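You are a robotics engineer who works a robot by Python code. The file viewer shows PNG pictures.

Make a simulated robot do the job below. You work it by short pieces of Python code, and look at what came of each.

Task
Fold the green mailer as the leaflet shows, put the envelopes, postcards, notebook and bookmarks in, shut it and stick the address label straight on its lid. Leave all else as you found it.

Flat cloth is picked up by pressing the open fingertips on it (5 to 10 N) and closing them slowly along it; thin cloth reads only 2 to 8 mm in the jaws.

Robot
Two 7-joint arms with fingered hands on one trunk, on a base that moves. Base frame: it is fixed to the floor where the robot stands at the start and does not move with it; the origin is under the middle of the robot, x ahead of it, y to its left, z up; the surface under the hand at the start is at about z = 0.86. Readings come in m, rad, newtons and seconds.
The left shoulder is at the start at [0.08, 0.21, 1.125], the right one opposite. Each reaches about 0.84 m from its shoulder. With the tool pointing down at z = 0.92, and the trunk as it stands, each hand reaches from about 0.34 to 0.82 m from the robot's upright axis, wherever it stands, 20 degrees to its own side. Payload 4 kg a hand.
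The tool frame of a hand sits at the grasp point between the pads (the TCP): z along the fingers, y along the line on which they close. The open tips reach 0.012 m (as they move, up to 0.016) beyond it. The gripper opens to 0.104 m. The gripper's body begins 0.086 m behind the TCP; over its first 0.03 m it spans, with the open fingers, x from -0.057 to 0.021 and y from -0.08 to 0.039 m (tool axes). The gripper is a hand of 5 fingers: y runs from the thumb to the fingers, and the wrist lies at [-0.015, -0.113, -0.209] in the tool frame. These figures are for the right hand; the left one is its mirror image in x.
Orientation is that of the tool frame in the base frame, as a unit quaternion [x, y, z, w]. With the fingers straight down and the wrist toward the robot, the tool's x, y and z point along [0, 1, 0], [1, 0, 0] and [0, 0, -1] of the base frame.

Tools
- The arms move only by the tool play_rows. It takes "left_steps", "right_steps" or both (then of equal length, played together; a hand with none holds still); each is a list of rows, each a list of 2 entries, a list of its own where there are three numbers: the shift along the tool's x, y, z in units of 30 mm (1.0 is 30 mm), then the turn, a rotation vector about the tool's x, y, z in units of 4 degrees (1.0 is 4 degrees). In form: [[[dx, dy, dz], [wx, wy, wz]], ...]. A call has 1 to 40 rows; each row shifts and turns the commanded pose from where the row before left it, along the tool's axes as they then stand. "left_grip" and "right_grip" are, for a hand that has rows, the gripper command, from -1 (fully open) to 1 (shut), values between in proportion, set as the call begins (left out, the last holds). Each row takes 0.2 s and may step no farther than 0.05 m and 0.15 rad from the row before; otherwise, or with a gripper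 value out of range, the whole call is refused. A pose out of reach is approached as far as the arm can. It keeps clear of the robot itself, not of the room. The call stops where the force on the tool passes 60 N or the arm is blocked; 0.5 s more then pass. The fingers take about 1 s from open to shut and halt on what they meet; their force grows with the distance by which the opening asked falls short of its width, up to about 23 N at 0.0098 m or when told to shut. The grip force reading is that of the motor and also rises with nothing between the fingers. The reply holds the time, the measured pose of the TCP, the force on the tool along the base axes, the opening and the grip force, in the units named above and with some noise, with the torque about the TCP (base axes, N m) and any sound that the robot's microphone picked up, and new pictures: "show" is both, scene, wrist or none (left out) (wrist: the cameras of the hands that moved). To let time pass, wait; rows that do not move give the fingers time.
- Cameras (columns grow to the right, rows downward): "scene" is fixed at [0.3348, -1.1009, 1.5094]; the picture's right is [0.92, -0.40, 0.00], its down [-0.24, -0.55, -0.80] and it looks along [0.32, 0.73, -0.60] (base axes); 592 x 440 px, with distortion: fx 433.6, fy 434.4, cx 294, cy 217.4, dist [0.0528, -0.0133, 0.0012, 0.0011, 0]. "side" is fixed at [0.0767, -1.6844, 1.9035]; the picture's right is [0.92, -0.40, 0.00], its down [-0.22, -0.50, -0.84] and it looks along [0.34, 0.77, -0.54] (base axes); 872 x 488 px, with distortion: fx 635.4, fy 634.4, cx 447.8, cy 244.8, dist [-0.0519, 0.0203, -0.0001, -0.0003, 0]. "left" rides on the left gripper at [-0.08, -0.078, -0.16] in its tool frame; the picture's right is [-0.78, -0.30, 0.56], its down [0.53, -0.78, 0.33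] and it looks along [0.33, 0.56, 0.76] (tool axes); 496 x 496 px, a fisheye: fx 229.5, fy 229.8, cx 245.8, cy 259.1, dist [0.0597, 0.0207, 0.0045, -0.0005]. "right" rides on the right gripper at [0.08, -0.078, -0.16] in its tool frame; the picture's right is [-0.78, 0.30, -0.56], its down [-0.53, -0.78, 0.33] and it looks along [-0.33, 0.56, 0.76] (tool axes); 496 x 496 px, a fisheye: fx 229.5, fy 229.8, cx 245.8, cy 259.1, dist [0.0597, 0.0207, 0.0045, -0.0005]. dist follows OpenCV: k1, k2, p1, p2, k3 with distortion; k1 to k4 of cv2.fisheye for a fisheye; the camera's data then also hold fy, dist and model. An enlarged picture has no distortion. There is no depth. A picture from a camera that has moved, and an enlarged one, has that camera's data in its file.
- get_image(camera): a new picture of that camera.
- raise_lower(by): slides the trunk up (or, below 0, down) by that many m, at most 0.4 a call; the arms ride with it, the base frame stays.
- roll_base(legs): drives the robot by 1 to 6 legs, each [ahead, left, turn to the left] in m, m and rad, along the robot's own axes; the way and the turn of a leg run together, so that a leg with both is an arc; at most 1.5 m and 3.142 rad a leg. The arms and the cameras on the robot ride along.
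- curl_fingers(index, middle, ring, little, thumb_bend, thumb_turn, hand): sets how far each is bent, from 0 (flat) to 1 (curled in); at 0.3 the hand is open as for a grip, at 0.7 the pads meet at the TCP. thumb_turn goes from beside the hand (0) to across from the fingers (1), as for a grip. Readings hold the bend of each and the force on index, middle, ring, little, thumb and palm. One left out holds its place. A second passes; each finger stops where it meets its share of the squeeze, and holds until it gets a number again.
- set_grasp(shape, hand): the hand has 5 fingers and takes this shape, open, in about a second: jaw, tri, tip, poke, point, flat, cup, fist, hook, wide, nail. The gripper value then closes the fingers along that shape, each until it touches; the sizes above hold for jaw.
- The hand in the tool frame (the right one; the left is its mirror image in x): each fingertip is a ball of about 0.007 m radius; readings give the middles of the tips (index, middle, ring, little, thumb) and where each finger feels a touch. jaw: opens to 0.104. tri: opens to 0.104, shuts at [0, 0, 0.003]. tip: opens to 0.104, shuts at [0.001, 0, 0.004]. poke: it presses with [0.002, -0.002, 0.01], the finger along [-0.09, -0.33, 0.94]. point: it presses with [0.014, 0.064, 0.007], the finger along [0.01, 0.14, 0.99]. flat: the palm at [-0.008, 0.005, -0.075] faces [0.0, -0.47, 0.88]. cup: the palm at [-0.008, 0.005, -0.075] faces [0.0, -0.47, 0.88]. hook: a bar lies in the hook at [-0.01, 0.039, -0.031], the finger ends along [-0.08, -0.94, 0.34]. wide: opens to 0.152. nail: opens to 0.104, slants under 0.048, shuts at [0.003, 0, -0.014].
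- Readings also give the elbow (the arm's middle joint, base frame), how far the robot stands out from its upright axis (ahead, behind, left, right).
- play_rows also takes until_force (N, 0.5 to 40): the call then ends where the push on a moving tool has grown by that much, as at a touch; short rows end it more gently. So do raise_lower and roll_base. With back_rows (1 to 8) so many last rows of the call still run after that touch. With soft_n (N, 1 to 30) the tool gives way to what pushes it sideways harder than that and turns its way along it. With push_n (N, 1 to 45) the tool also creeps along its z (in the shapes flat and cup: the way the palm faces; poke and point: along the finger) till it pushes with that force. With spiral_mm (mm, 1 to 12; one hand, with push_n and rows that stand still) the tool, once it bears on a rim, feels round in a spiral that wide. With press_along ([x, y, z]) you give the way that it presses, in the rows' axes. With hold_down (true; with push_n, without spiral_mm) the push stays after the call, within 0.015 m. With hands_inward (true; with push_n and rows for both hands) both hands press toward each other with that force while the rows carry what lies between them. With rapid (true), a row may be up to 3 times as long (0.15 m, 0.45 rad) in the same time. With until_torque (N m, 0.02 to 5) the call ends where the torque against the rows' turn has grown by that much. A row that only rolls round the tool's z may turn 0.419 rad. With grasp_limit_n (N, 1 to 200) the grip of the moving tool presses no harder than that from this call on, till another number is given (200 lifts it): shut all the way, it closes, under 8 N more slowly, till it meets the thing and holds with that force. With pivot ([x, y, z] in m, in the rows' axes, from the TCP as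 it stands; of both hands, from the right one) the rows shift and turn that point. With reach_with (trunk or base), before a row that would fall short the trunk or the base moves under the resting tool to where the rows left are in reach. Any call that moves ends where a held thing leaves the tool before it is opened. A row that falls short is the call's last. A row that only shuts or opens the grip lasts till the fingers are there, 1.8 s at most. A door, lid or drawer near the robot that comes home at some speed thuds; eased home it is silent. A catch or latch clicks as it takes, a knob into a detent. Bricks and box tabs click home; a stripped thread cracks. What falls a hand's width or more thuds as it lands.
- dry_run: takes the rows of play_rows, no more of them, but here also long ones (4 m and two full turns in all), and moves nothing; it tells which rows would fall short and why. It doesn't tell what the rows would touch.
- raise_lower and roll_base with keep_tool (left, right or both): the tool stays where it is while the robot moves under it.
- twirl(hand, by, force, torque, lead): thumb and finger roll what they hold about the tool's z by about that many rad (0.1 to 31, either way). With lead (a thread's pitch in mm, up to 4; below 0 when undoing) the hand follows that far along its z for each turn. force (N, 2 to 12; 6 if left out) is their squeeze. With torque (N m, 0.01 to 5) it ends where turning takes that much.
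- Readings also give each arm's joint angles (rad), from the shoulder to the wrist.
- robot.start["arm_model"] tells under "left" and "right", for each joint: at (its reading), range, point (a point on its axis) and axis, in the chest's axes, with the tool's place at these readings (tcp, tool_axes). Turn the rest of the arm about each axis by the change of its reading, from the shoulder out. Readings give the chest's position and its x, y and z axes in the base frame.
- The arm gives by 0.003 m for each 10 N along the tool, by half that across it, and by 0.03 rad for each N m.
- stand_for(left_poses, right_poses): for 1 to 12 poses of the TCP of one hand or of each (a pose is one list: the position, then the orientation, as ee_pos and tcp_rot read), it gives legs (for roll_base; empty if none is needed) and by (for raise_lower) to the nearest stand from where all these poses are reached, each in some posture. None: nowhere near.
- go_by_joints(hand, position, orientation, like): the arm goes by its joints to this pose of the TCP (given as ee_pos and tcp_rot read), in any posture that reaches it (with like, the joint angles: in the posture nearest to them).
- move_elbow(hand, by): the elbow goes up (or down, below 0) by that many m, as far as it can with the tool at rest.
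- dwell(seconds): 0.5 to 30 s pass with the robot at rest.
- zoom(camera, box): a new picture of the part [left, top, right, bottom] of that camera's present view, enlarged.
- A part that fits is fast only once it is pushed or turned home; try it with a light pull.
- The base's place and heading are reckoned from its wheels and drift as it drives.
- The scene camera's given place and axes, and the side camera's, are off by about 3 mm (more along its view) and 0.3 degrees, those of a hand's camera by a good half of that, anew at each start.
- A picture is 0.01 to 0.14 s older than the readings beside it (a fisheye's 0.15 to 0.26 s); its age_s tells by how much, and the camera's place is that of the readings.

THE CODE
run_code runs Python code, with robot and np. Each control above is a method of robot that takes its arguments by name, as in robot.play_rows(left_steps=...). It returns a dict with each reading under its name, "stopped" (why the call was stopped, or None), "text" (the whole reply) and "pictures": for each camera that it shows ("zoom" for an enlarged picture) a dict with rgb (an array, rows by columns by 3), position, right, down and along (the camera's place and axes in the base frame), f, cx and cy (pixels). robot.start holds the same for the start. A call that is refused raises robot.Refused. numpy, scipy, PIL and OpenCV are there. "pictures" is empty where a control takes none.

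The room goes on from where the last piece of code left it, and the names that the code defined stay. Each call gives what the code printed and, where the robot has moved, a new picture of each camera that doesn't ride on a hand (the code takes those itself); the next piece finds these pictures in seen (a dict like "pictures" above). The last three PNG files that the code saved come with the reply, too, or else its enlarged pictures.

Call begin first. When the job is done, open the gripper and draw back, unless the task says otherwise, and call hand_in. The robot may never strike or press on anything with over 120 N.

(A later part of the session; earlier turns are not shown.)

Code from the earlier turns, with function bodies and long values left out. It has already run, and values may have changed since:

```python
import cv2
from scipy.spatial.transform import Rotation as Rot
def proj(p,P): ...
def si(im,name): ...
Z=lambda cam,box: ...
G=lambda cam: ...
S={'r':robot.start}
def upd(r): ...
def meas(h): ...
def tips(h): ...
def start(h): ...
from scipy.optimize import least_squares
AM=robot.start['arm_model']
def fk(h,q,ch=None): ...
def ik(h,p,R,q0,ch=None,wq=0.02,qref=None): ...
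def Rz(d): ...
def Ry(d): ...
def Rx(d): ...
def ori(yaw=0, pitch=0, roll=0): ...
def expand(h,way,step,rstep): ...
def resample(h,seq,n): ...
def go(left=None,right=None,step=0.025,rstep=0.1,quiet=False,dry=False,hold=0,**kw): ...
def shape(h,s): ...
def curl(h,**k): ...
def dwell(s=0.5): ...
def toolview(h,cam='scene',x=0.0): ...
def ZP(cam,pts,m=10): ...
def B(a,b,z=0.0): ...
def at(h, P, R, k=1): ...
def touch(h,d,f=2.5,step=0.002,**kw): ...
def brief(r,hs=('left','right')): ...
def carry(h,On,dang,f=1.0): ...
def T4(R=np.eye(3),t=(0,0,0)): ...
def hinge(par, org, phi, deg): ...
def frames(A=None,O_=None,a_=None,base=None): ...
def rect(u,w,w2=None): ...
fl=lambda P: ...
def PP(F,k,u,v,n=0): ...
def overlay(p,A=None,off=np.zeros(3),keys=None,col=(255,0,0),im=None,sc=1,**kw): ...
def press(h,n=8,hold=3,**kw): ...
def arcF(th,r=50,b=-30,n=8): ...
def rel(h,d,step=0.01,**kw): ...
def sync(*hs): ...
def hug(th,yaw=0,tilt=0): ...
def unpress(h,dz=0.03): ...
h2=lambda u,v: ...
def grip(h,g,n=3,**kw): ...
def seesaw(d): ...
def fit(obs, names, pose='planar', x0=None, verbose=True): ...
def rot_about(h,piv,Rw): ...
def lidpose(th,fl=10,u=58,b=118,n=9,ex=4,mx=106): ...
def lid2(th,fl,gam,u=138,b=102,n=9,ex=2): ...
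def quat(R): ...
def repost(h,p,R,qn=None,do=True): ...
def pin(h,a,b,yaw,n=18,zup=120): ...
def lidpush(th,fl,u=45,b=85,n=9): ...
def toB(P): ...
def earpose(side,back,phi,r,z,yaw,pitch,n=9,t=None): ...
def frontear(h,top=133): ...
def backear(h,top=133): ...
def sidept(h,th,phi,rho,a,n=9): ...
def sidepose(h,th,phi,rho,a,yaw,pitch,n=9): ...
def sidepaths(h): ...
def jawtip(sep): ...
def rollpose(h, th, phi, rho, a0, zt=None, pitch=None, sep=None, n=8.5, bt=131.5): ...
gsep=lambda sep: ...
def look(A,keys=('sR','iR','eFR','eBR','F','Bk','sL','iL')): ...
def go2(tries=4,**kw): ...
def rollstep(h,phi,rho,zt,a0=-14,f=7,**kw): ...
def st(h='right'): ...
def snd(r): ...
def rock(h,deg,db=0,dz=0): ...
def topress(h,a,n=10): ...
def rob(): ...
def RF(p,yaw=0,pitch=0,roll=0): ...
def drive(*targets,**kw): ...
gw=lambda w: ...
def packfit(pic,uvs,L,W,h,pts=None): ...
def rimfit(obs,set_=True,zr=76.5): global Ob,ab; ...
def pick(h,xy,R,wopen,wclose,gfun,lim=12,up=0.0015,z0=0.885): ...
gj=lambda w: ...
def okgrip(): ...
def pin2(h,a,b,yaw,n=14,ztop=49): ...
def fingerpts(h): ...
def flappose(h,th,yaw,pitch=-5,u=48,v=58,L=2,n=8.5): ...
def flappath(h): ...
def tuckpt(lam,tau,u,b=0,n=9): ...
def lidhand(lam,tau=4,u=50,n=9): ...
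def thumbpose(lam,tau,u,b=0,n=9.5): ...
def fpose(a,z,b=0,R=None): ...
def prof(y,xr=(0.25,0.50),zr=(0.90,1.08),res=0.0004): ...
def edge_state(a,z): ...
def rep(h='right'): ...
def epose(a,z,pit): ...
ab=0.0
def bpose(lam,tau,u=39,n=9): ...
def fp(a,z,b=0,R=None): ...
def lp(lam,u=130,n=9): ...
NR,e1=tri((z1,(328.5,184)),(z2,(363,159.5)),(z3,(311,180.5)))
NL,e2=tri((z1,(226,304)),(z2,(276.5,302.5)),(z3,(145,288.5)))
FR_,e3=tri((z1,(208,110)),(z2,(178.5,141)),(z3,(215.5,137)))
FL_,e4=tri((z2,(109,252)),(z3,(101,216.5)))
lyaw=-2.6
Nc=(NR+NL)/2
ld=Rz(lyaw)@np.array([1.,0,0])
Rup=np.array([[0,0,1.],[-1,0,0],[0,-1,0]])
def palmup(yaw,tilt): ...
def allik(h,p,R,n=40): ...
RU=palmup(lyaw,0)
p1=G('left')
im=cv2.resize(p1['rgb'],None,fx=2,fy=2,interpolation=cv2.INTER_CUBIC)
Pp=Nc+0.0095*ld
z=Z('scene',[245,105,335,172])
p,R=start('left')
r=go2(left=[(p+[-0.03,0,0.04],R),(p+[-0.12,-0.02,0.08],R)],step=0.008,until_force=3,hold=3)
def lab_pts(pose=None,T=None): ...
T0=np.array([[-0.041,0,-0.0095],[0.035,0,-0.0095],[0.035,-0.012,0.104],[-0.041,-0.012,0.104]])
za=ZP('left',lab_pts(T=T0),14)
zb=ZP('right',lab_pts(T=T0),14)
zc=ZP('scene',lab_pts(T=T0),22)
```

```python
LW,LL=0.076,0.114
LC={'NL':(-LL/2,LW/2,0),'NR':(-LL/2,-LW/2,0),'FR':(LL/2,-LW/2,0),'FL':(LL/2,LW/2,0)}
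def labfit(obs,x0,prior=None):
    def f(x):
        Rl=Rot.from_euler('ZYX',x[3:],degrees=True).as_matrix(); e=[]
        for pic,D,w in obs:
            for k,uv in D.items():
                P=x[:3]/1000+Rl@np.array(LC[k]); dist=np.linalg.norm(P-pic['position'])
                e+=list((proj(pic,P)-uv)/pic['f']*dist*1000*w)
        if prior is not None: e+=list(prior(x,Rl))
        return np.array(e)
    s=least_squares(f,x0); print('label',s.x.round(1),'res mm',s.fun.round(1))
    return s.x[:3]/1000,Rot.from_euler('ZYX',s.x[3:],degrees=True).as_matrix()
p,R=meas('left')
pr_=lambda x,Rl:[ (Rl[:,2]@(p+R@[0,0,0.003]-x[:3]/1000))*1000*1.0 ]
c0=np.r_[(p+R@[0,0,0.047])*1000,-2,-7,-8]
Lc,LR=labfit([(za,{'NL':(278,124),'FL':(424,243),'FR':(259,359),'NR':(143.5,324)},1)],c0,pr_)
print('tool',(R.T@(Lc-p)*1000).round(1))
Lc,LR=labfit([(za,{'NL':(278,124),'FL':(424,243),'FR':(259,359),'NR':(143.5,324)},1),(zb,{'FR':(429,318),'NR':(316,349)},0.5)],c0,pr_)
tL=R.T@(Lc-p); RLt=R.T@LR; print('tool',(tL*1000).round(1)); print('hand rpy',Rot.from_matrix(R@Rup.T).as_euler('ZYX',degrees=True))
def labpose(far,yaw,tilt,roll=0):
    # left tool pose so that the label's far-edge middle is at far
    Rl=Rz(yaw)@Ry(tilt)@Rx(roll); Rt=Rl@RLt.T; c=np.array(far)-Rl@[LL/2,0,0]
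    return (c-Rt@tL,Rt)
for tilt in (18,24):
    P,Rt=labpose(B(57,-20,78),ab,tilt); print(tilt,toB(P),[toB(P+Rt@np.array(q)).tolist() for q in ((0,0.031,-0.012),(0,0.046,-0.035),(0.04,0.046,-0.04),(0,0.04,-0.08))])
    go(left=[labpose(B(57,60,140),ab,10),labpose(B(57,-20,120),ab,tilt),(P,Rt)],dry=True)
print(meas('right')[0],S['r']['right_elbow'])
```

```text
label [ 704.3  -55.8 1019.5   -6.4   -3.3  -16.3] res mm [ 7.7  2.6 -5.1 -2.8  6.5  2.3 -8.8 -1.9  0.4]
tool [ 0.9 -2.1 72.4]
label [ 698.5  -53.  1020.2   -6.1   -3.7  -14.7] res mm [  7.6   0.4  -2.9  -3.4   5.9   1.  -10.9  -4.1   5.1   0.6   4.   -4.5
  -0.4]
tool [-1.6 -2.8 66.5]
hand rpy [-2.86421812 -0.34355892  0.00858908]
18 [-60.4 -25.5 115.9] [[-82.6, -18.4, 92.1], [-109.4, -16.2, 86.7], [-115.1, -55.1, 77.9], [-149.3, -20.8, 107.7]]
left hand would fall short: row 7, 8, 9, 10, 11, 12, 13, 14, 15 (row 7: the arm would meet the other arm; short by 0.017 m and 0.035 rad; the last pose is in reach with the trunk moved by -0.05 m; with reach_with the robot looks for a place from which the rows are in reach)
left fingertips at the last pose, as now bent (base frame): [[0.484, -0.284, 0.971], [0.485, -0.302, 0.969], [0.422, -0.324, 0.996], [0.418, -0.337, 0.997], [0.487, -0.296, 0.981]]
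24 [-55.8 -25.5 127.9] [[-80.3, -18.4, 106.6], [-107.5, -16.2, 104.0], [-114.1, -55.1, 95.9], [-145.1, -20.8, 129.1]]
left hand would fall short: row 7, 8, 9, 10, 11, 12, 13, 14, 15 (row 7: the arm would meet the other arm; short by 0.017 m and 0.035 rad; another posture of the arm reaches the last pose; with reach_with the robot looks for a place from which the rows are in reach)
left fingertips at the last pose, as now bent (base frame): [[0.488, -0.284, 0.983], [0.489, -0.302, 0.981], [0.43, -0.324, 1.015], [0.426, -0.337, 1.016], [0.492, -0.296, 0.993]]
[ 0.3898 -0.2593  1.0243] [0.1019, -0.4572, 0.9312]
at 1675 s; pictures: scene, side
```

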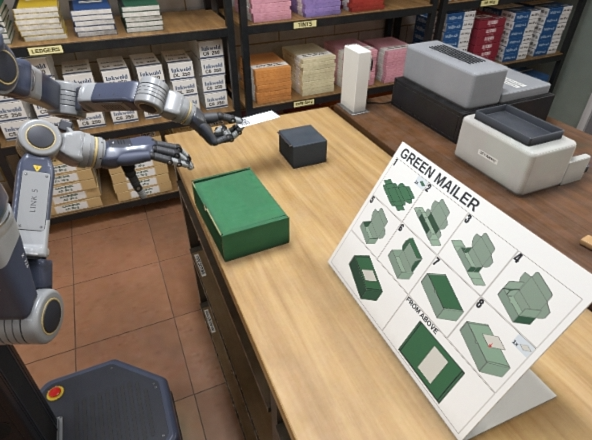

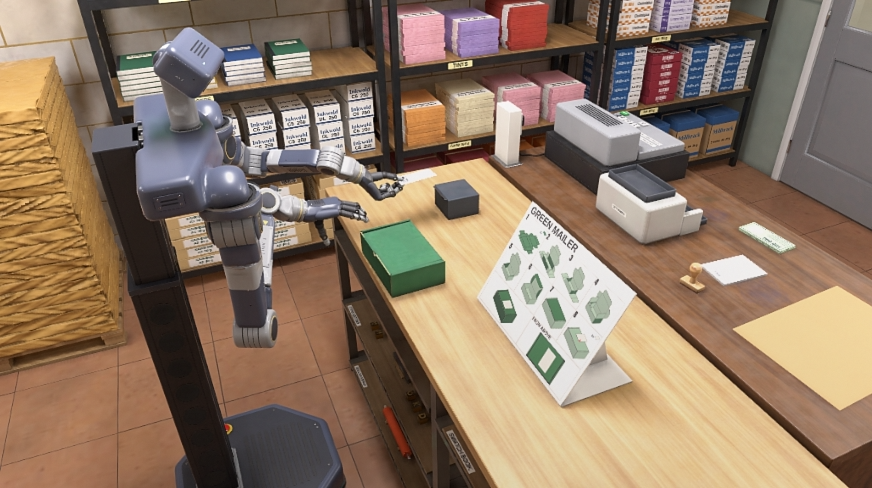

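```python
Lc,LR=labfit([(za,{'NL':(278,124),'FL':(424,243),'FR':(259,359),'NR':(56,297)},1)],c0,pr_); print('tool',(R.T@(Lc-p)*1000).round(1))
Lc,LR=labfit([(za,{'NL':(278,124),'FL':(424,243),'FR':(259,359)},1),(za,{'NR':(56,297)},0.4),(zb,{'FR':(429,318),'NR':(316,349)},0.5)],c0,pr_)
tL=R.T@(Lc-p); RLt=R.T@LR; print('tool',(tL*1000).round(1))
RP=ori(ab+70,10)
go(right=[(np.array([0.40,-0.42,1.05]),ori(25,20)),(np.array([0.52,-0.44,1.04]),RP)],dry=True)
for yaw,pit in ((70,10),(60,5),(80,20)):
    RR=ori(ab+yaw,pit); P,_=at('right',B(50,-20,84),RR,(0.002,-0.002,0.01))
    q,e,er=ik('right',P,RR,np.array(S['r']['right_joint angles'])); print(yaw,pit,q.round(2),round(e,4),fk('right',q)[2][[3,5]].round(2))
```

```text
label [ 682.1  -52.7 1022.4   -3.3   -6.    -7.9] res mm [-0.6 -0.2 -0.2  0.3  0.1 -0.2  0.5 -0.3 -0.5]
tool [-1.1 -5.1 50.1]
label [ 680.9  -51.8 1022.4   -3.4   -6.1   -7.5] res mm [-0.2 -0.8  0.3  0.2 -0.1 -0.7  0.1 -0.5  1.2 -0.1  0.6 -0.1 -0.8]
tool [-1.9 -5.1 48.8]
right hand would fall short: row 4, 5, 6, 7 (row 4: the arm would meet the robot's body; short by 0.015 m and 0.035 rad; another posture of the arm reaches the last pose; with reach_with the robot looks for a place from which the rows are in reach)
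right fingertips at the last pose, as now bent (base frame): [[0.535, -0.386, 1.046], [0.552, -0.389, 1.045], [0.568, -0.395, 1.049], [0.58, -0.405, 1.068], [0.503, -0.495, 1.028]]
70 10 [-0.45  0.82  0.62  1.24  0.35 -1.7  -1.21] 0.0 [[ 0.29 -0.37  1.02]
 [ 0.56 -0.43  1.14]]
60 5 [-0.5   0.79  0.57  1.32  0.24 -1.64 -1.01] 0.0 [[ 0.28 -0.37  1.01]
 [ 0.54 -0.41  1.15]]
80 20 [-0.39  0.87  0.73  1.1   0.48 -1.78 -1.45] 0.0001 [[ 0.3  -0.38  1.03]
 [ 0.58 -0.47  1.11]]
at 1677 s; pictures: scene, side
```

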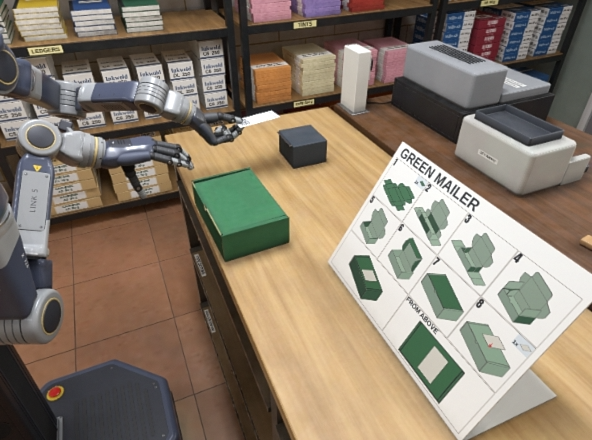

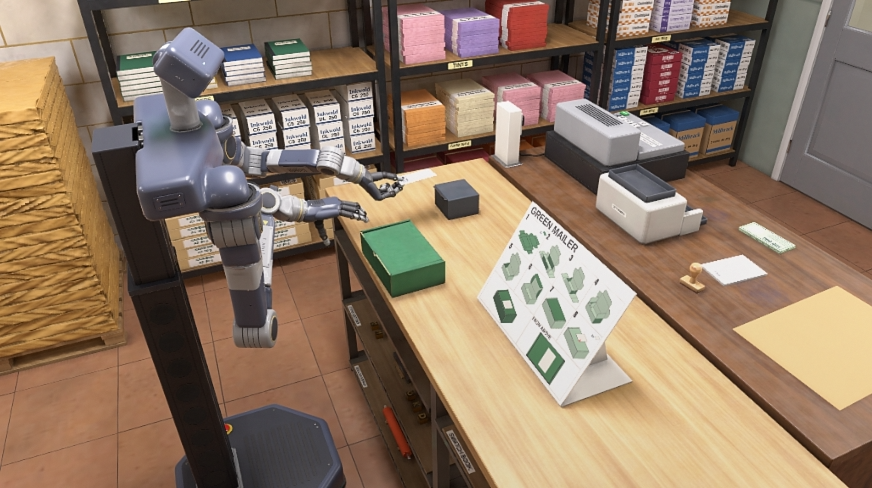

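```python
r=shape('right','poke'); print(r['right_fingertips'],r['right_joint angles'])
tpk=np.array(r['right_fingertips'][0])
for yaw,pit in ((70,15),(55,15),(85,15)):
    RR=ori(ab+yaw,pit); P,_=at('right',B(50,-20,84),RR,tpk)
    rg=np.array(AM['right']['range']); o=allik('right',P,RR,40); print(yaw,pit,len(o))
    o=[t for t in o if t[0]>0.15]; o.sort(key=lambda t: fk('right',t[1])[2][3][1])
    for m,q in o[:4]: print('  ',round(m,2),q.round(2),np.round(fk('right',q)[2][3],2),np.round(fk('right',q)[2][5],2))
rg=np.array(AM['left']['range'])
for tilt in (16,20):
    P,Rt=labpose(B(57,-20,77),ab,tilt); print(tilt,toB(P),[toB(P+Rt@np.array(q)).tolist() for q in ((0,0.031,-0.012),(0,0.046,-0.035),(0.04,0.046,-0.04),(0,0.04,-0.08))])
```

```text
[[0.0023, 0.0057, 0.0047], [-0.0083, -0.0028, -0.0447], [-0.026, -0.0074, -0.0511], [-0.0369, -0.0078, -0.0572], [0.0103, 0.0005, -0.0381]] [-1.407, 0.108, 0.239, 2.232, -0.986, -1.578, 0.698]
70 15 36
   0.64 [ 0.55  1.51 -1.92  1.26 -0.65  0.56  2.  ] [ 0.34 -0.65  1.22] [ 0.55 -0.46  1.12]
   1.07 [ 0.58  1.09 -1.34  1.26  1.68 -0.93 -0.84] [ 0.31 -0.63  1.1 ] [ 0.55 -0.46  1.12]
   0.99 [ 0.55  1.01 -1.2   1.26  1.55 -1.02 -0.84] [ 0.3  -0.62  1.07] [ 0.55 -0.46  1.12]
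   0.32 [ 0.44  1.71 -2.24  1.26  0.05  0.49  1.56] [ 0.36 -0.61  1.29] [ 0.55 -0.46  1.12]
55 15 32
   1.03 [ 0.66  1.14 -1.51  1.45  1.4  -0.7  -0.34] [ 0.3  -0.66  1.11] [ 0.51 -0.44  1.12]
   0.3 [ 0.46  1.76 -2.26  1.45  0.16  0.15  1.64] [ 0.35 -0.62  1.31] [ 0.51 -0.44  1.12]
   0.24 [ 0.43  1.8  -2.33  1.45  0.52  0.16  1.33] [ 0.36 -0.61  1.32] [ 0.51 -0.44  1.12]
   0.17 [ 0.39  1.83 -2.4   1.45 -2.33 -0.2  -2.05] [ 0.36 -0.59  1.33] [ 0.51 -0.44  1.12]
85 15 36
   0.72 [ 0.48  1.27 -1.51  1.01  2.14 -1.04 -1.26] [ 0.34 -0.62  1.15] [ 0.6  -0.46  1.12]
   0.67 [ 0.45  1.48 -1.89  1.01 -0.5   0.89  1.69] [ 0.36 -0.62  1.22] [ 0.6  -0.46  1.12]
   0.59 [ 0.44  1.52 -1.97  1.01 -0.39  0.87  1.64] [ 0.36 -0.62  1.23] [ 0.6  -0.46  1.12]
   0.88 [ 0.46  1.16 -1.31  1.01 -1.22  1.13  1.93] [ 0.34 -0.61  1.11] [ 0.6  -0.46  1.12]
16 [-45.1 -22.3 105.8] [[-67.7, -18.6, 81.7], [-94.6, -17.2, 76.4], [-100.3, -56.9, 73.1], [-134.2, -19.0, 98.5]]
20 [-42.8 -22.3 112.8] [[-67.0, -18.6, 90.4], [-94.3, -17.2, 87.0], [-100.2, -56.9, 84.1], [-132.2, -19.0, 111.8]]
at 1680 s; pictures: scene, side
```

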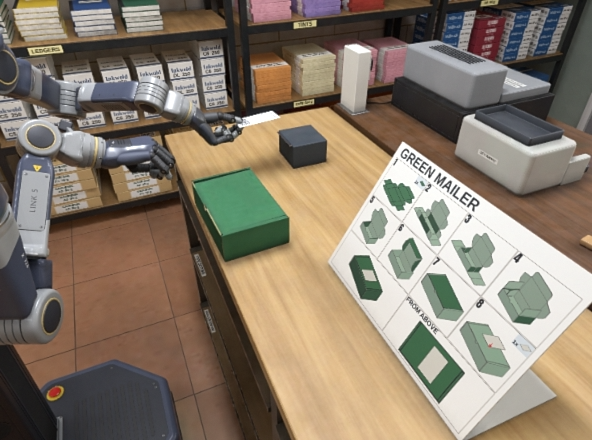

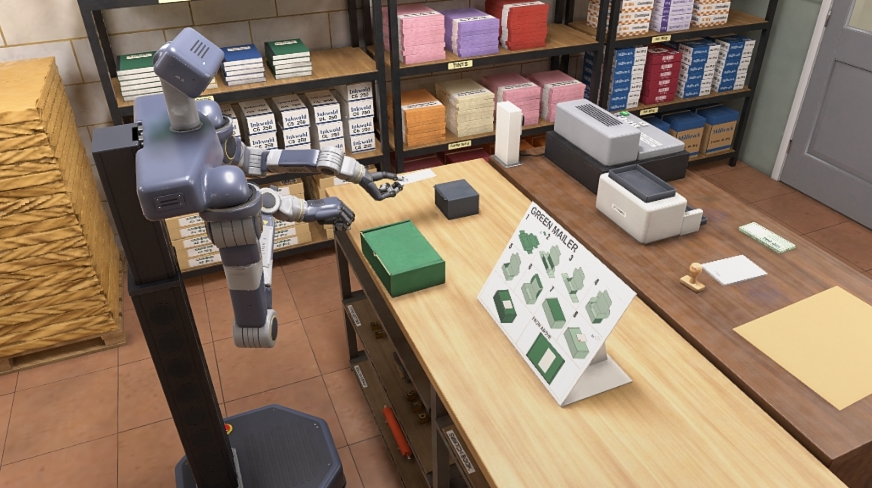

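```python
RP=ori(ab+72,15)
Ph,_=at('right',B(30,-125,175),RP,tpk)
qn=np.array([0.5,1.1,-1.3,1.45,1.6,-1.0,-0.84])
q,e,er=ik('right',Ph,RP,qn,qref=qn); q0=np.array(S['r']['right_joint angles'])
for s in np.linspace(0,1,7):
    a,T,pts=fk('right',q0+(q-q0)*s); print(a.round(2),pts[3].round(2),pts[5].round(2),(a+T@[0.08,-0.078,-0.16]).round(2))
print(fk('left',np.array(S['r']['left_joint angles']))[2][[3,5]].round(2))
```

```text
[ 0.39 -0.26  1.03] [ 0.1  -0.45  0.94] [ 0.19 -0.27  1.16] [ 0.25 -0.18  1.13]
[ 0.4  -0.17  1.01] [ 0.14 -0.41  0.94] [ 0.24 -0.25  1.17] [ 0.26 -0.14  1.14]
[ 0.43 -0.12  1.02] [ 0.2  -0.4   0.96] [ 0.31 -0.24  1.19] [ 0.28 -0.14  1.15]
[ 0.47 -0.12  1.04] [ 0.27 -0.43  0.99] [ 0.38 -0.26  1.21] [ 0.33 -0.17  1.17]
[ 0.51 -0.17  1.04] [ 0.31 -0.5   1.02] [ 0.45 -0.32  1.22] [ 0.38 -0.25  1.17]
[ 0.55 -0.27  1.04] [ 0.32 -0.59  1.07] [ 0.51 -0.42  1.22] [ 0.44 -0.35  1.17]
[ 0.57 -0.4   1.04] [ 0.28 -0.68  1.12] [ 0.54 -0.56  1.21] [ 0.46 -0.49  1.17]
[[ 0.23  0.17  1.07]
 [ 0.42 -0.05  1.13]]
at 1680 s; pictures: none, as the robot has not moved
```

```python
sync('right')
r=go2(right=[(np.array([0.47,-0.36,1.06]),ori(0,20)),(np.array([0.50,-0.46,1.06]),ori(10,15))],step=0.02,until_force=4)
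print(r['right_joint angles'],r['right_elbow'])
r=upd(robot.move_elbow(hand='right',by=0.15)); print(r['stopped'],r['right_joint angles'],r['right_elbow']); sync('right')
q,e,er=ik('right',Ph,RP,qn,qref=qn); q0=np.array(S['r']['right_joint angles'])
for s in np.linspace(0,1,6):
    a,T,pts=fk('right',q0+(q-q0)*s); print(a.round(2),pts[3].round(2),pts[5].round(2),(a+T@[0.08,-0.078,-0.16]).round(2))
go(right=(Ph,RP),dry=True)
```

```text
t=1690.1 stopped=
 right p=[0.4997, -0.4596, 1.0598] F=[-1.1, -0.6, -0.4] w=0.0001 ff=[0.0, 0.0, 0.0, 0.0, 0.0, 0.0] err=[-0.3, 0.4, -0.2] mm 0.4 deg
[-0.548, 0.611, 0.763, 2.194, -0.016, -1.813, -0.511] [0.2361, -0.3788, 0.9847]
None [-0.946, 1.199, 1.375, 2.194, -0.473, -1.649, -1.159] [0.2531, -0.2371, 1.1226]
[ 0.5  -0.46  1.06] [ 0.26 -0.23  1.12] [ 0.34 -0.5   1.24] [ 0.37 -0.4   1.2 ]
[ 0.59 -0.46  1.27] [ 0.33 -0.31  1.11] [ 0.37 -0.52  1.33] [ 0.41 -0.42  1.29]
[ 0.6  -0.39  1.38] [ 0.37 -0.4   1.11] [ 0.39 -0.5   1.39] [ 0.41 -0.4   1.34]
[ 0.61 -0.32  1.34] [ 0.37 -0.5   1.11] [ 0.43 -0.47  1.4 ] [ 0.43 -0.39  1.32]
[ 0.61 -0.32  1.19] [ 0.34 -0.6   1.11] [ 0.5  -0.48  1.33] [ 0.45 -0.42  1.25]
[ 0.57 -0.4   1.04] [ 0.28 -0.68  1.12] [ 0.54 -0.56  1.21] [ 0.46 -0.49  1.17]
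every row is in reach
right fingertips at the last pose, as now bent (base frame): [[0.572, -0.4, 1.035], [0.578, -0.42, 1.082], [0.591, -0.431, 1.089], [0.602, -0.436, 1.096], [0.564, -0.413, 1.077]]
at 1692 s; pictures: scene, side
```

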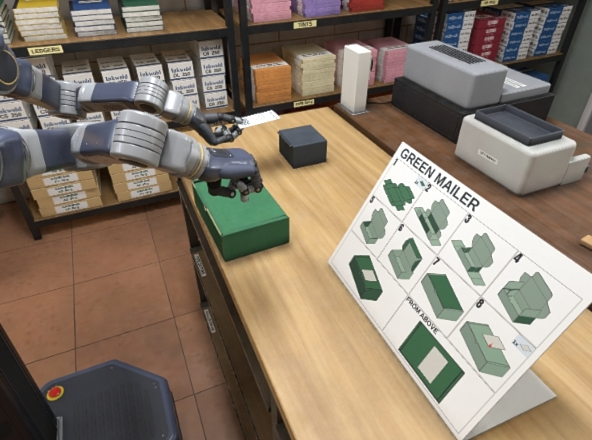

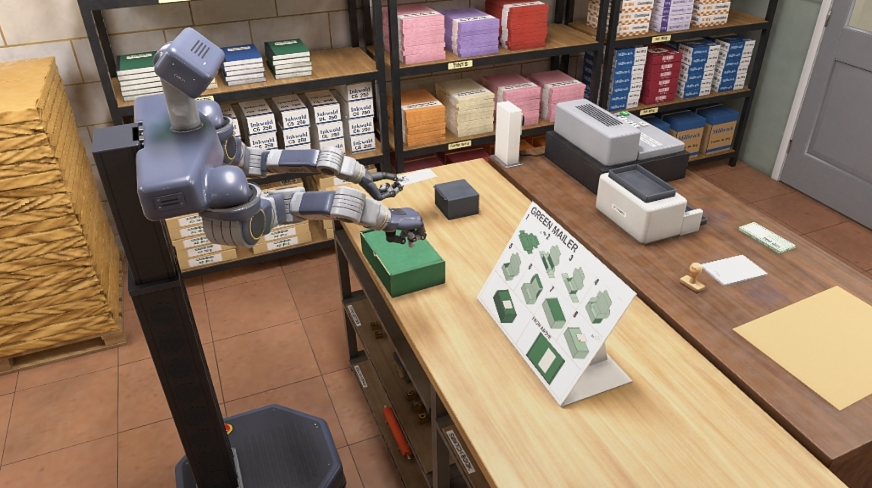

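```python
r=upd(robot.move_elbow(hand='right',by=-0.15)); print(r['stopped'],r['right_joint angles'],r['right_elbow']); sync('right')
def ik_el(h,p,R,q0,el):
    rg=np.array(AM[h]['range']); lo=rg[:,0]+0.05; hi=rg[:,1]-0.05
    def f(q):
        a,T,pts=fk(h,q); return np.r_[(a-p)*50,Rot.from_matrix(T.T@R).as_rotvec()*10,(pts[3]-el)*1.0]
    s=least_squares(f,np.clip(q0,lo+1e-3,hi-1e-3),bounds=(lo,hi)); return s.x,np.abs(f(s.x)[:6]).max()
p0,R0_=meas('right'); q=np.array(r['right_joint angles']); plan=[]
for P,RR,el in ((np.array([0.53,-0.44,1.06]),ori(25,15),(0.22,-0.50,0.95)),(np.array([0.55,-0.42,1.05]),ori(45,15),(0.22,-0.60,1.0)),(Ph,RP,(0.28,-0.68,1.10))):
    q1,e=ik_el('right',P,RR,q,np.array(el)); W=np.array([fk('right',q+(q1-q)*s)[0] for s in np.linspace(0,1,9)])
    print(q1.round(2),round(e,3),fk('right',q1)[2][3].round(2),W.min(0).round(2),W.max(0).round(2)); plan.append((P,RR,q1)); q=q1
```

```text
None [-0.52, 0.592, 0.726, 2.192, 0.002, -1.808, -0.483] [0.2318, -0.3857, 0.9789]
[ 0.22  0.56 -0.06  2.    0.51 -1.72 -0.31] 0.001 [ 0.24 -0.5   0.97] [ 0.5  -0.46  1.06] [ 0.53 -0.44  1.08]
[ 0.68  0.76 -0.64  1.76  1.03 -1.5  -0.41] 0.001 [ 0.24 -0.6   1.01] [ 0.53 -0.44  1.05] [ 0.55 -0.42  1.07]
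[ 0.77  1.15 -1.09  1.34  1.72 -1.31 -0.89] 0.0 [ 0.28 -0.67  1.1 ] [ 0.55 -0.42  1.04] [ 0.57 -0.39  1.05]
at 1693 s; pictures: scene, side
```

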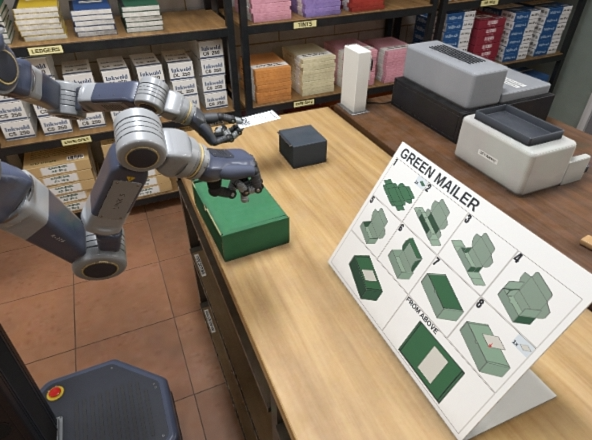

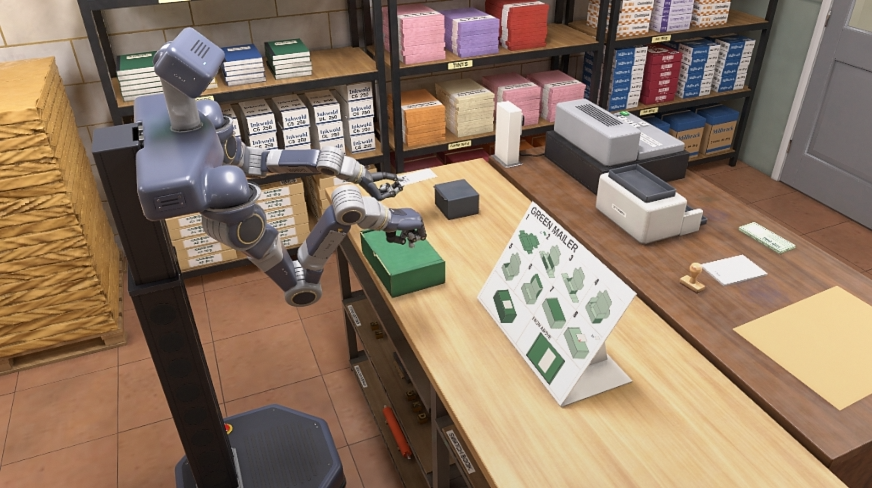

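```python
for P,RR,q1 in plan:
    r=upd(robot.go_by_joints(hand='right',position=list(map(float,P)),orientation=quat(RR),like=q1.tolist())); print(r['stopped'],r['right_joint angles'],r['right_elbow'])
    if r['stopped']: break
sync()
W=[labpose(B(57,70,150),ab,8),labpose(B(57,-20,112),ab,18)]
go(left=W+[labpose(B(57,-20,77),ab,18)],dry=True)
r=go2(left=W,step=0.012,rstep=0.05,until_force=3,hold=3)
print(r['left_joint angles'],r['left_elbow'],r['right_elbow'],r['left_fingertips'])
def labw(): 
    p,R=meas('left'); c=p+R@tL; Rl=R@RLt
    return {k:c+Rl@np.array(v) for k,v in LC.items()}
def mark(pic,pts,col=(255,0,0)):
    im=np.ascontiguousarray(pic['rgb'].copy())
    for P in pts: cv2.circle(im,tuple(np.round(proj(pic,P)*8).astype(int).tolist()),24,col,1,cv2.LINE_AA,3)
    return im
RIM=lambda: [B(a,b,76.5) for a in (-79,79) for b in (-122.5,122.5)]
za=ZP('left',list(labw().values()),10); si(mark(za,labw().values()),'a.png')
zb=ZP('right',list(labw().values()),14); si(mark(zb,labw().values()),'b.png')
pl,pr=G('left'),G('right')
si(np.concatenate([overlay(pl,{'L':90},sc=2,keys=('L','sL','sR'))[100:992,:],overlay(pr,{'L':90},sc=2,keys=('L','sL','sR'))[100:992,:]],1),'c.png')
```

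```text
None [0.197, 0.562, -0.045, 2.009, 0.503, -1.737, -0.311] [0.2413, -0.5017, 0.9708]
None [0.963, 1.019, -1.108, 1.775, 1.279, -1.187, -0.251] [0.2246, -0.691, 1.0693]
None [0.754, 1.122, -1.035, 1.354, 1.681, -1.347, -0.871] [0.278, -0.668, 1.096]
every row is in reach
left fingertips at the last pose, as now bent (base frame): [[0.501, -0.281, 0.962], [0.501, -0.298, 0.962], [0.44, -0.318, 0.995], [0.436, -0.331, 0.997], [0.504, -0.292, 0.974]]
t=1712.0 stopped=
 left p=[0.4988, -0.2915, 1.0036] F=[-0.15, -0.13, 0.04] w=0.0001 ff=[2.7, 2.9, 0.0, 0.0, 5.5, 0.0] err=[0.1, 0.0, -0.7] mm 0.3 deg touch=[[-0.0096, -0.0003, 0.0026], [0.0083, -0.0009, 0.0034], None, None, [-0.0002, -0.0015, 0.0031]]
[-0.045, 1.026, -1.227, 1.698, 0.473, -1.984, -1.845] [0.37, -0.0499, 1.0748] [0.278, -0.668, 1.096] [[-0.0092, 0.0057, 0.0033], [0.0078, 0.0039, 0.0047], [0.0245, -0.0036, -0.0662], [0.0371, -0.0062, -0.0708], [0.0, -0.0073, 0.0019]]
at 1712 s; pictures: scene, side, a.png, b.png, c.png
```

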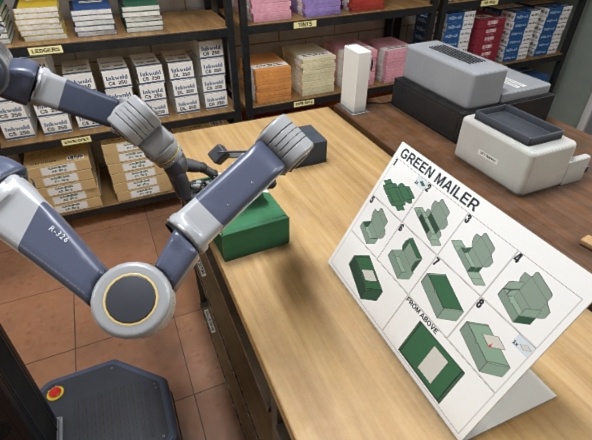

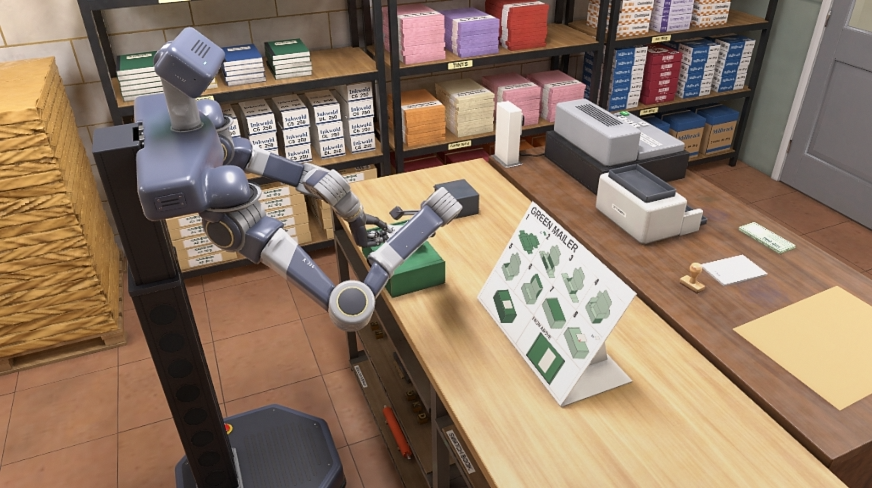

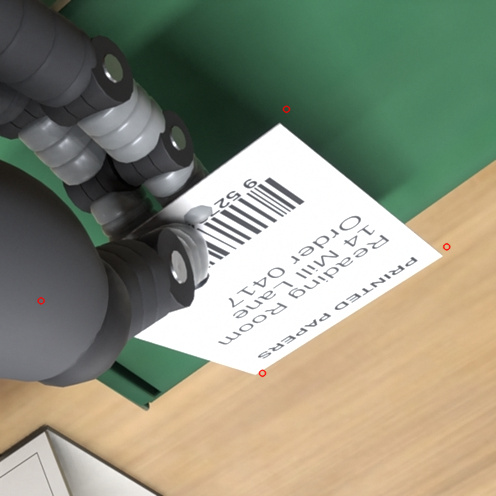

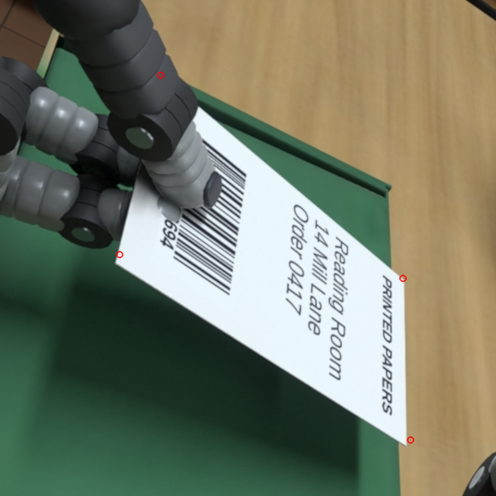

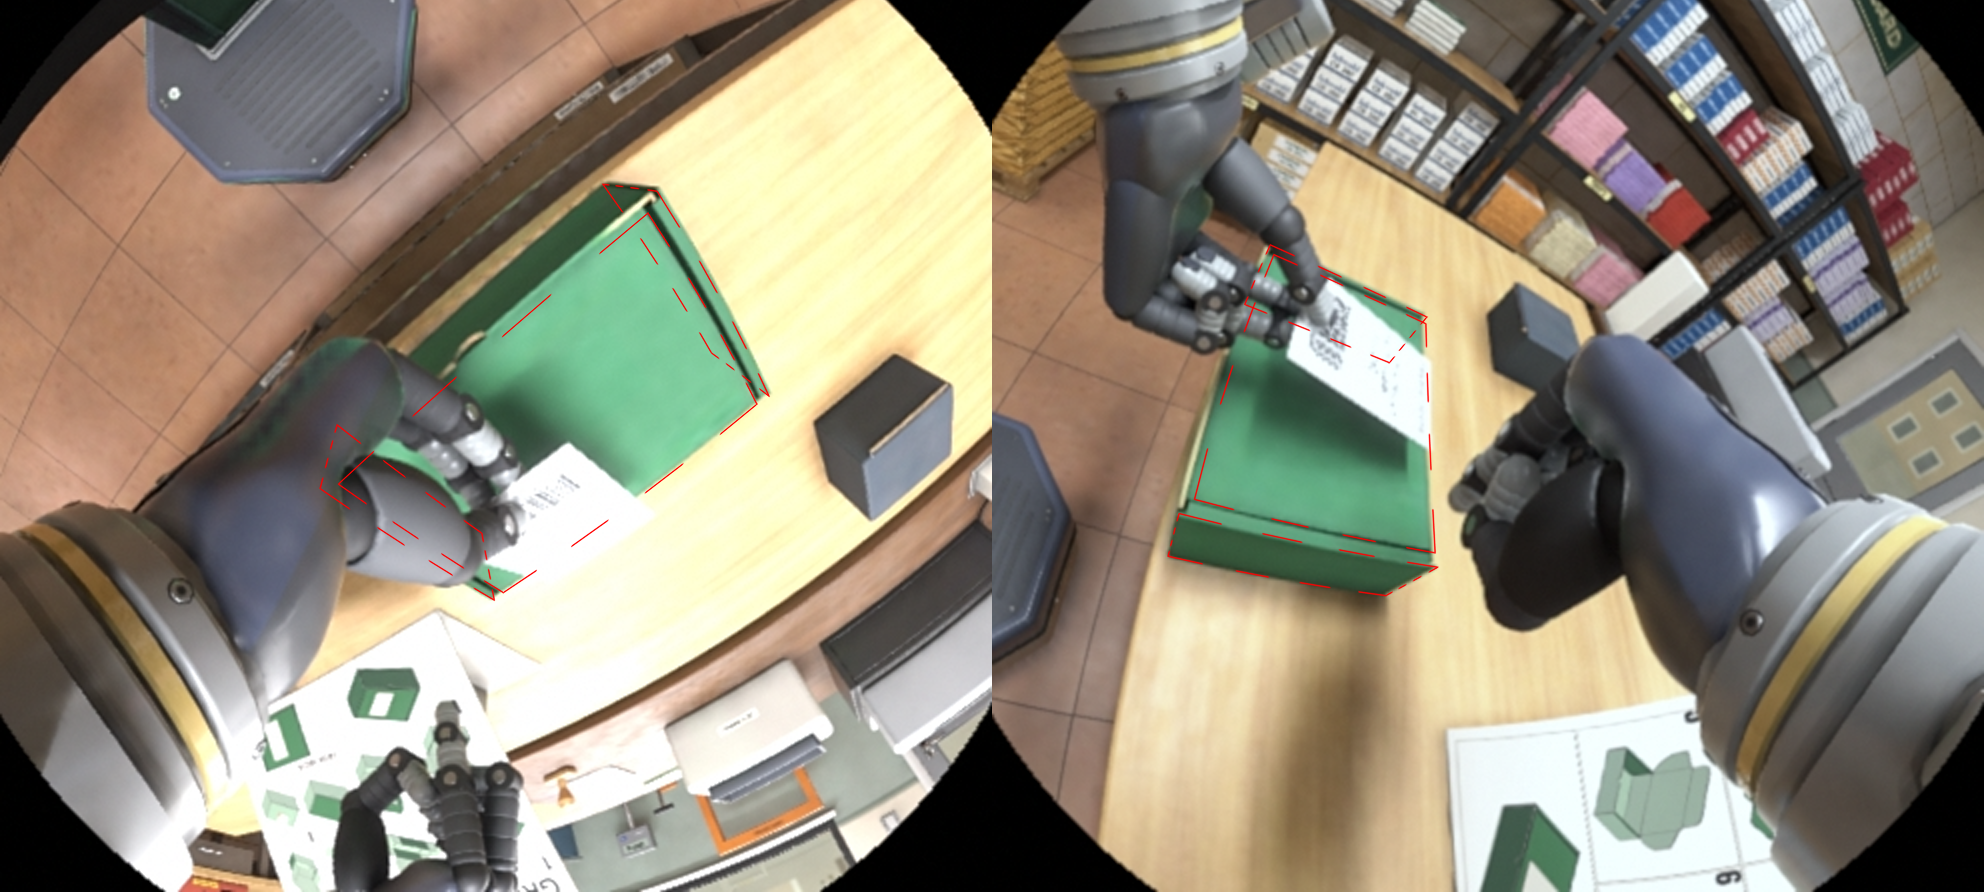

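```python
p,R=meas('left'); c0=np.r_[(p+R@tL)*1000,0,18,0]
Lc,LR=labfit([(za,{'NL':(280,123.5),'FL':(443,255),'FR':(258,375)},1),(zb,{'NR':(116,262),'FL':(404,279),'FR':(407,446)},1)],c0)
print('centre',toB(Lc),'far',toB(Lc+LR@[LL/2,0,0]))
RIM2=RIM()+[B(-79,122.5,0),B(-79,-122.5,0)]
zl=ZP('left',RIM2,6); zr=ZP('right',RIM2,6)
si(cv2.resize(mark(zl,RIM2),None,fx=2,fy=2,interpolation=cv2.INTER_CUBIC),'a.png'); si(cv2.resize(mark(zr,RIM2),None,fx=2,fy=2,interpolation=cv2.INTER_CUBIC),'b.png')
```

```text
label [ 5.454e+02 -2.914e+02  9.897e+02  7.000e-01  1.850e+01  2.100e+00] res mm [-0.2 -0.1  0.1 -0.3 -0.7 -0.3  0.1 -0.   0.4 -0.1  0.5 -0.3]
centre [  2.7 -22.2 129.7] far [ 56.8 -21.6 111.6]
at 1712 s; pictures: a.png, b.png
```

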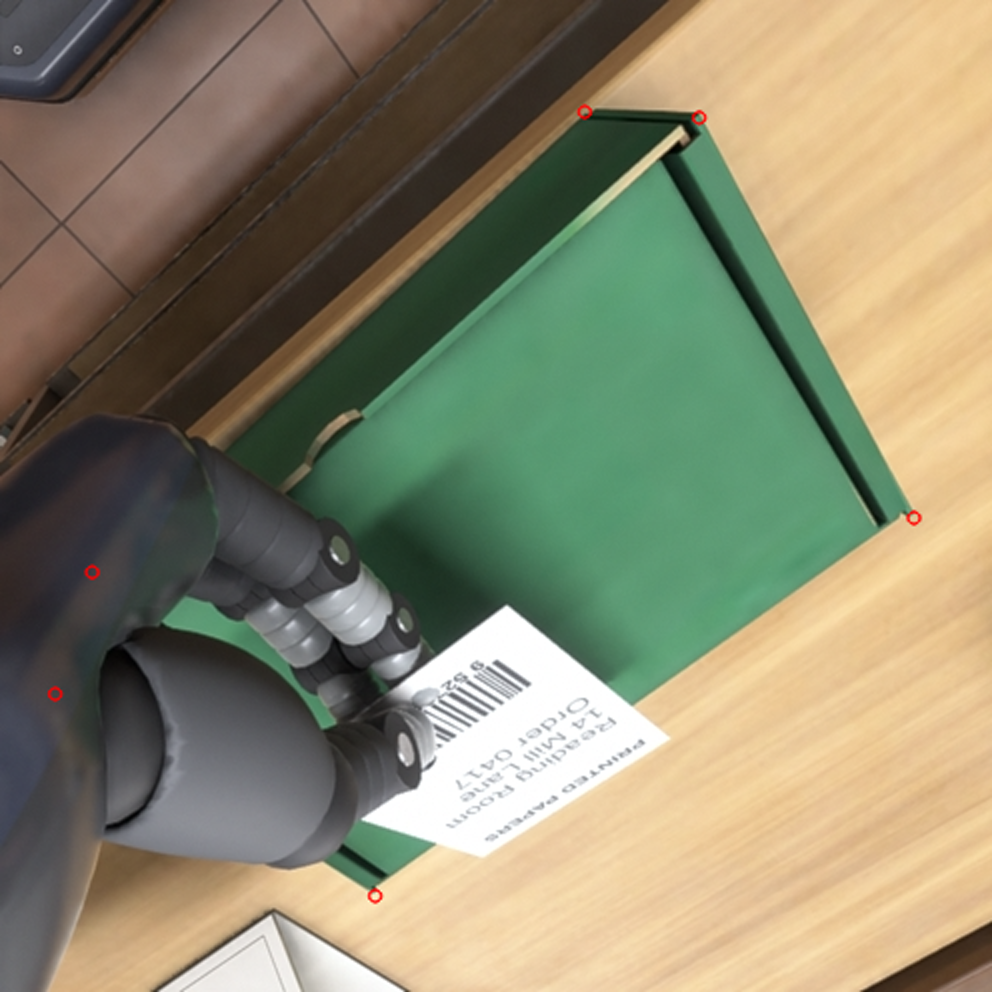

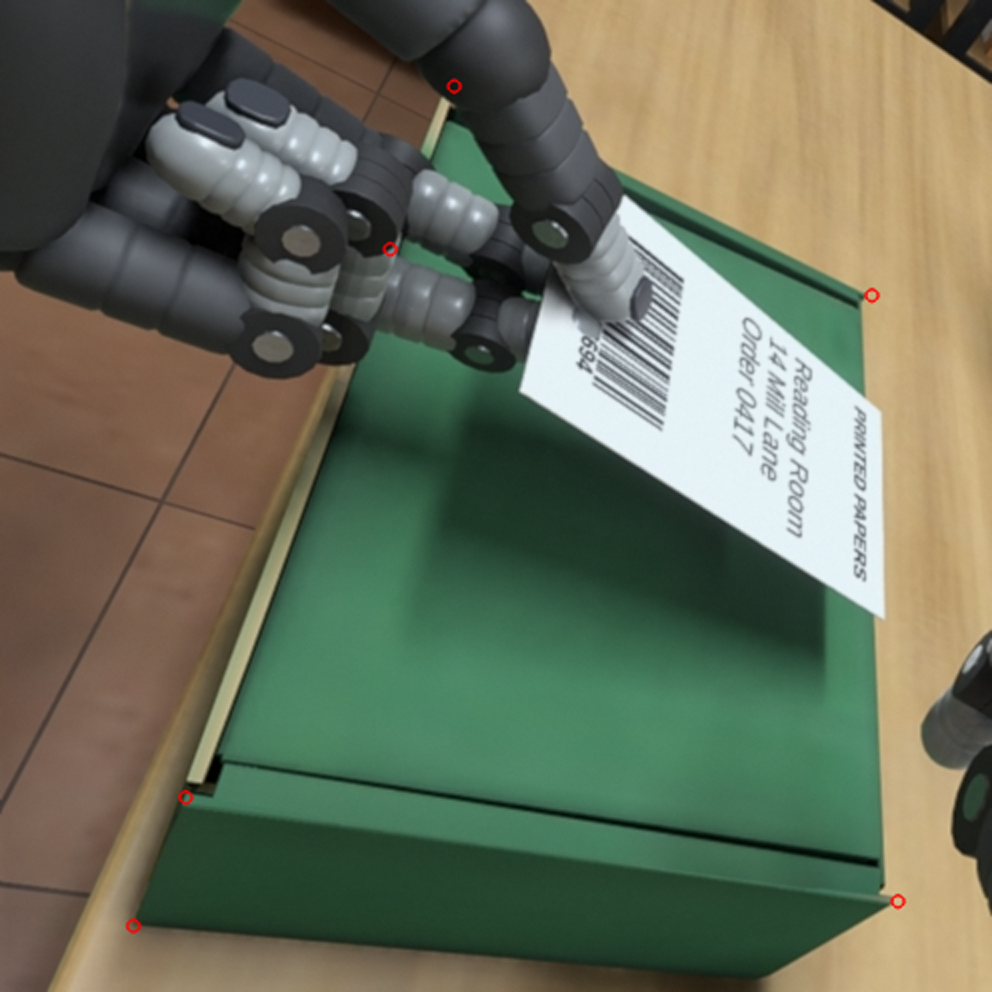

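```python
x=rimfit([(zl,2,{'FL':(700,119),'BL':(911,513),'BR':(374,890),'fl':(590,109)}),(zr,2,{'FR':(186,800),'BR':(894,899),'BL':(868,296),'fr':(137,925)})])
tL=R.T@(Lc-p); RLt=R.T@LR
sync('left')
r=go2(left=[labpose(B(57.5,-20,100),ab,17),labpose(B(57.5,-20,83),ab,17)],step=0.003,rstep=0.02,until_force=1.5,hold=4)
print(r['left_joint angles'],{k:toB(v).tolist() for k,v in labw().items()})
r=go2(right=[at('right',B(46,-85,135),RP,tpk)],step=0.01,until_force=3,hold=3); print(r['right_elbow'])
za=ZP('left',list(labw().values()),10); si(mark(za,labw().values()),'a.png')
zb=ZP('right',list(labw().values())+[B(-120,-20,80)],10); si(cv2.resize(mark(zb,labw().values()),None,fx=2,fy=2,interpolation=cv2.INTER_CUBIC),'b.png')
```

```text
rim [ 5.427e+02 -2.689e+02  1.000e-01] was [ 542.7 -269.2] 0.0 [-1.1 -2.9  3.3  3.5  1.5  5.2 -5.6  1.7  0.3 -3.8  3.7  0.8  3.1 -1.7
 -3.1 -0.2]
t=1715.2 stopped=
 left p=[0.4978, -0.289, 0.9721] F=[-0.14, -0.25, 0.17] w=0.0001 ff=[2.7, 2.8, 0.0, 0.1, 5.5, 0.0] err=[-0.9, -0.4, -0.2] mm 0.3 deg touch=[[-0.0091, -0.0004, 0.002], [0.0083, -0.0019, 0.0028], None, None, [0.0001, -0.0002, 0.0024]]
[0.014, 0.949, -1.306, 1.717, 0.394, -1.888, -1.822] {'NL': [-52.3, 17.6, 116.3], 'NR': [-52.5, -58.4, 116.0], 'FR': [56.4, -58.6, 82.4], 'FL': [56.6, 17.4, 82.6]}
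t=1719.1 stopped=
 right p=[0.5878, -0.359, 0.9983] F=[-0.17, 0.22, 0.12] w=0.0001 ff=[0.0, 0.0, 0.1, 0.0, 0.1, 0.1] err=[-1.1, 2.0, 0.2] mm 0.1 deg
[0.2944, -0.643, 1.0755]
at 1719 s; pictures: scene, side, a.png, b.png
```

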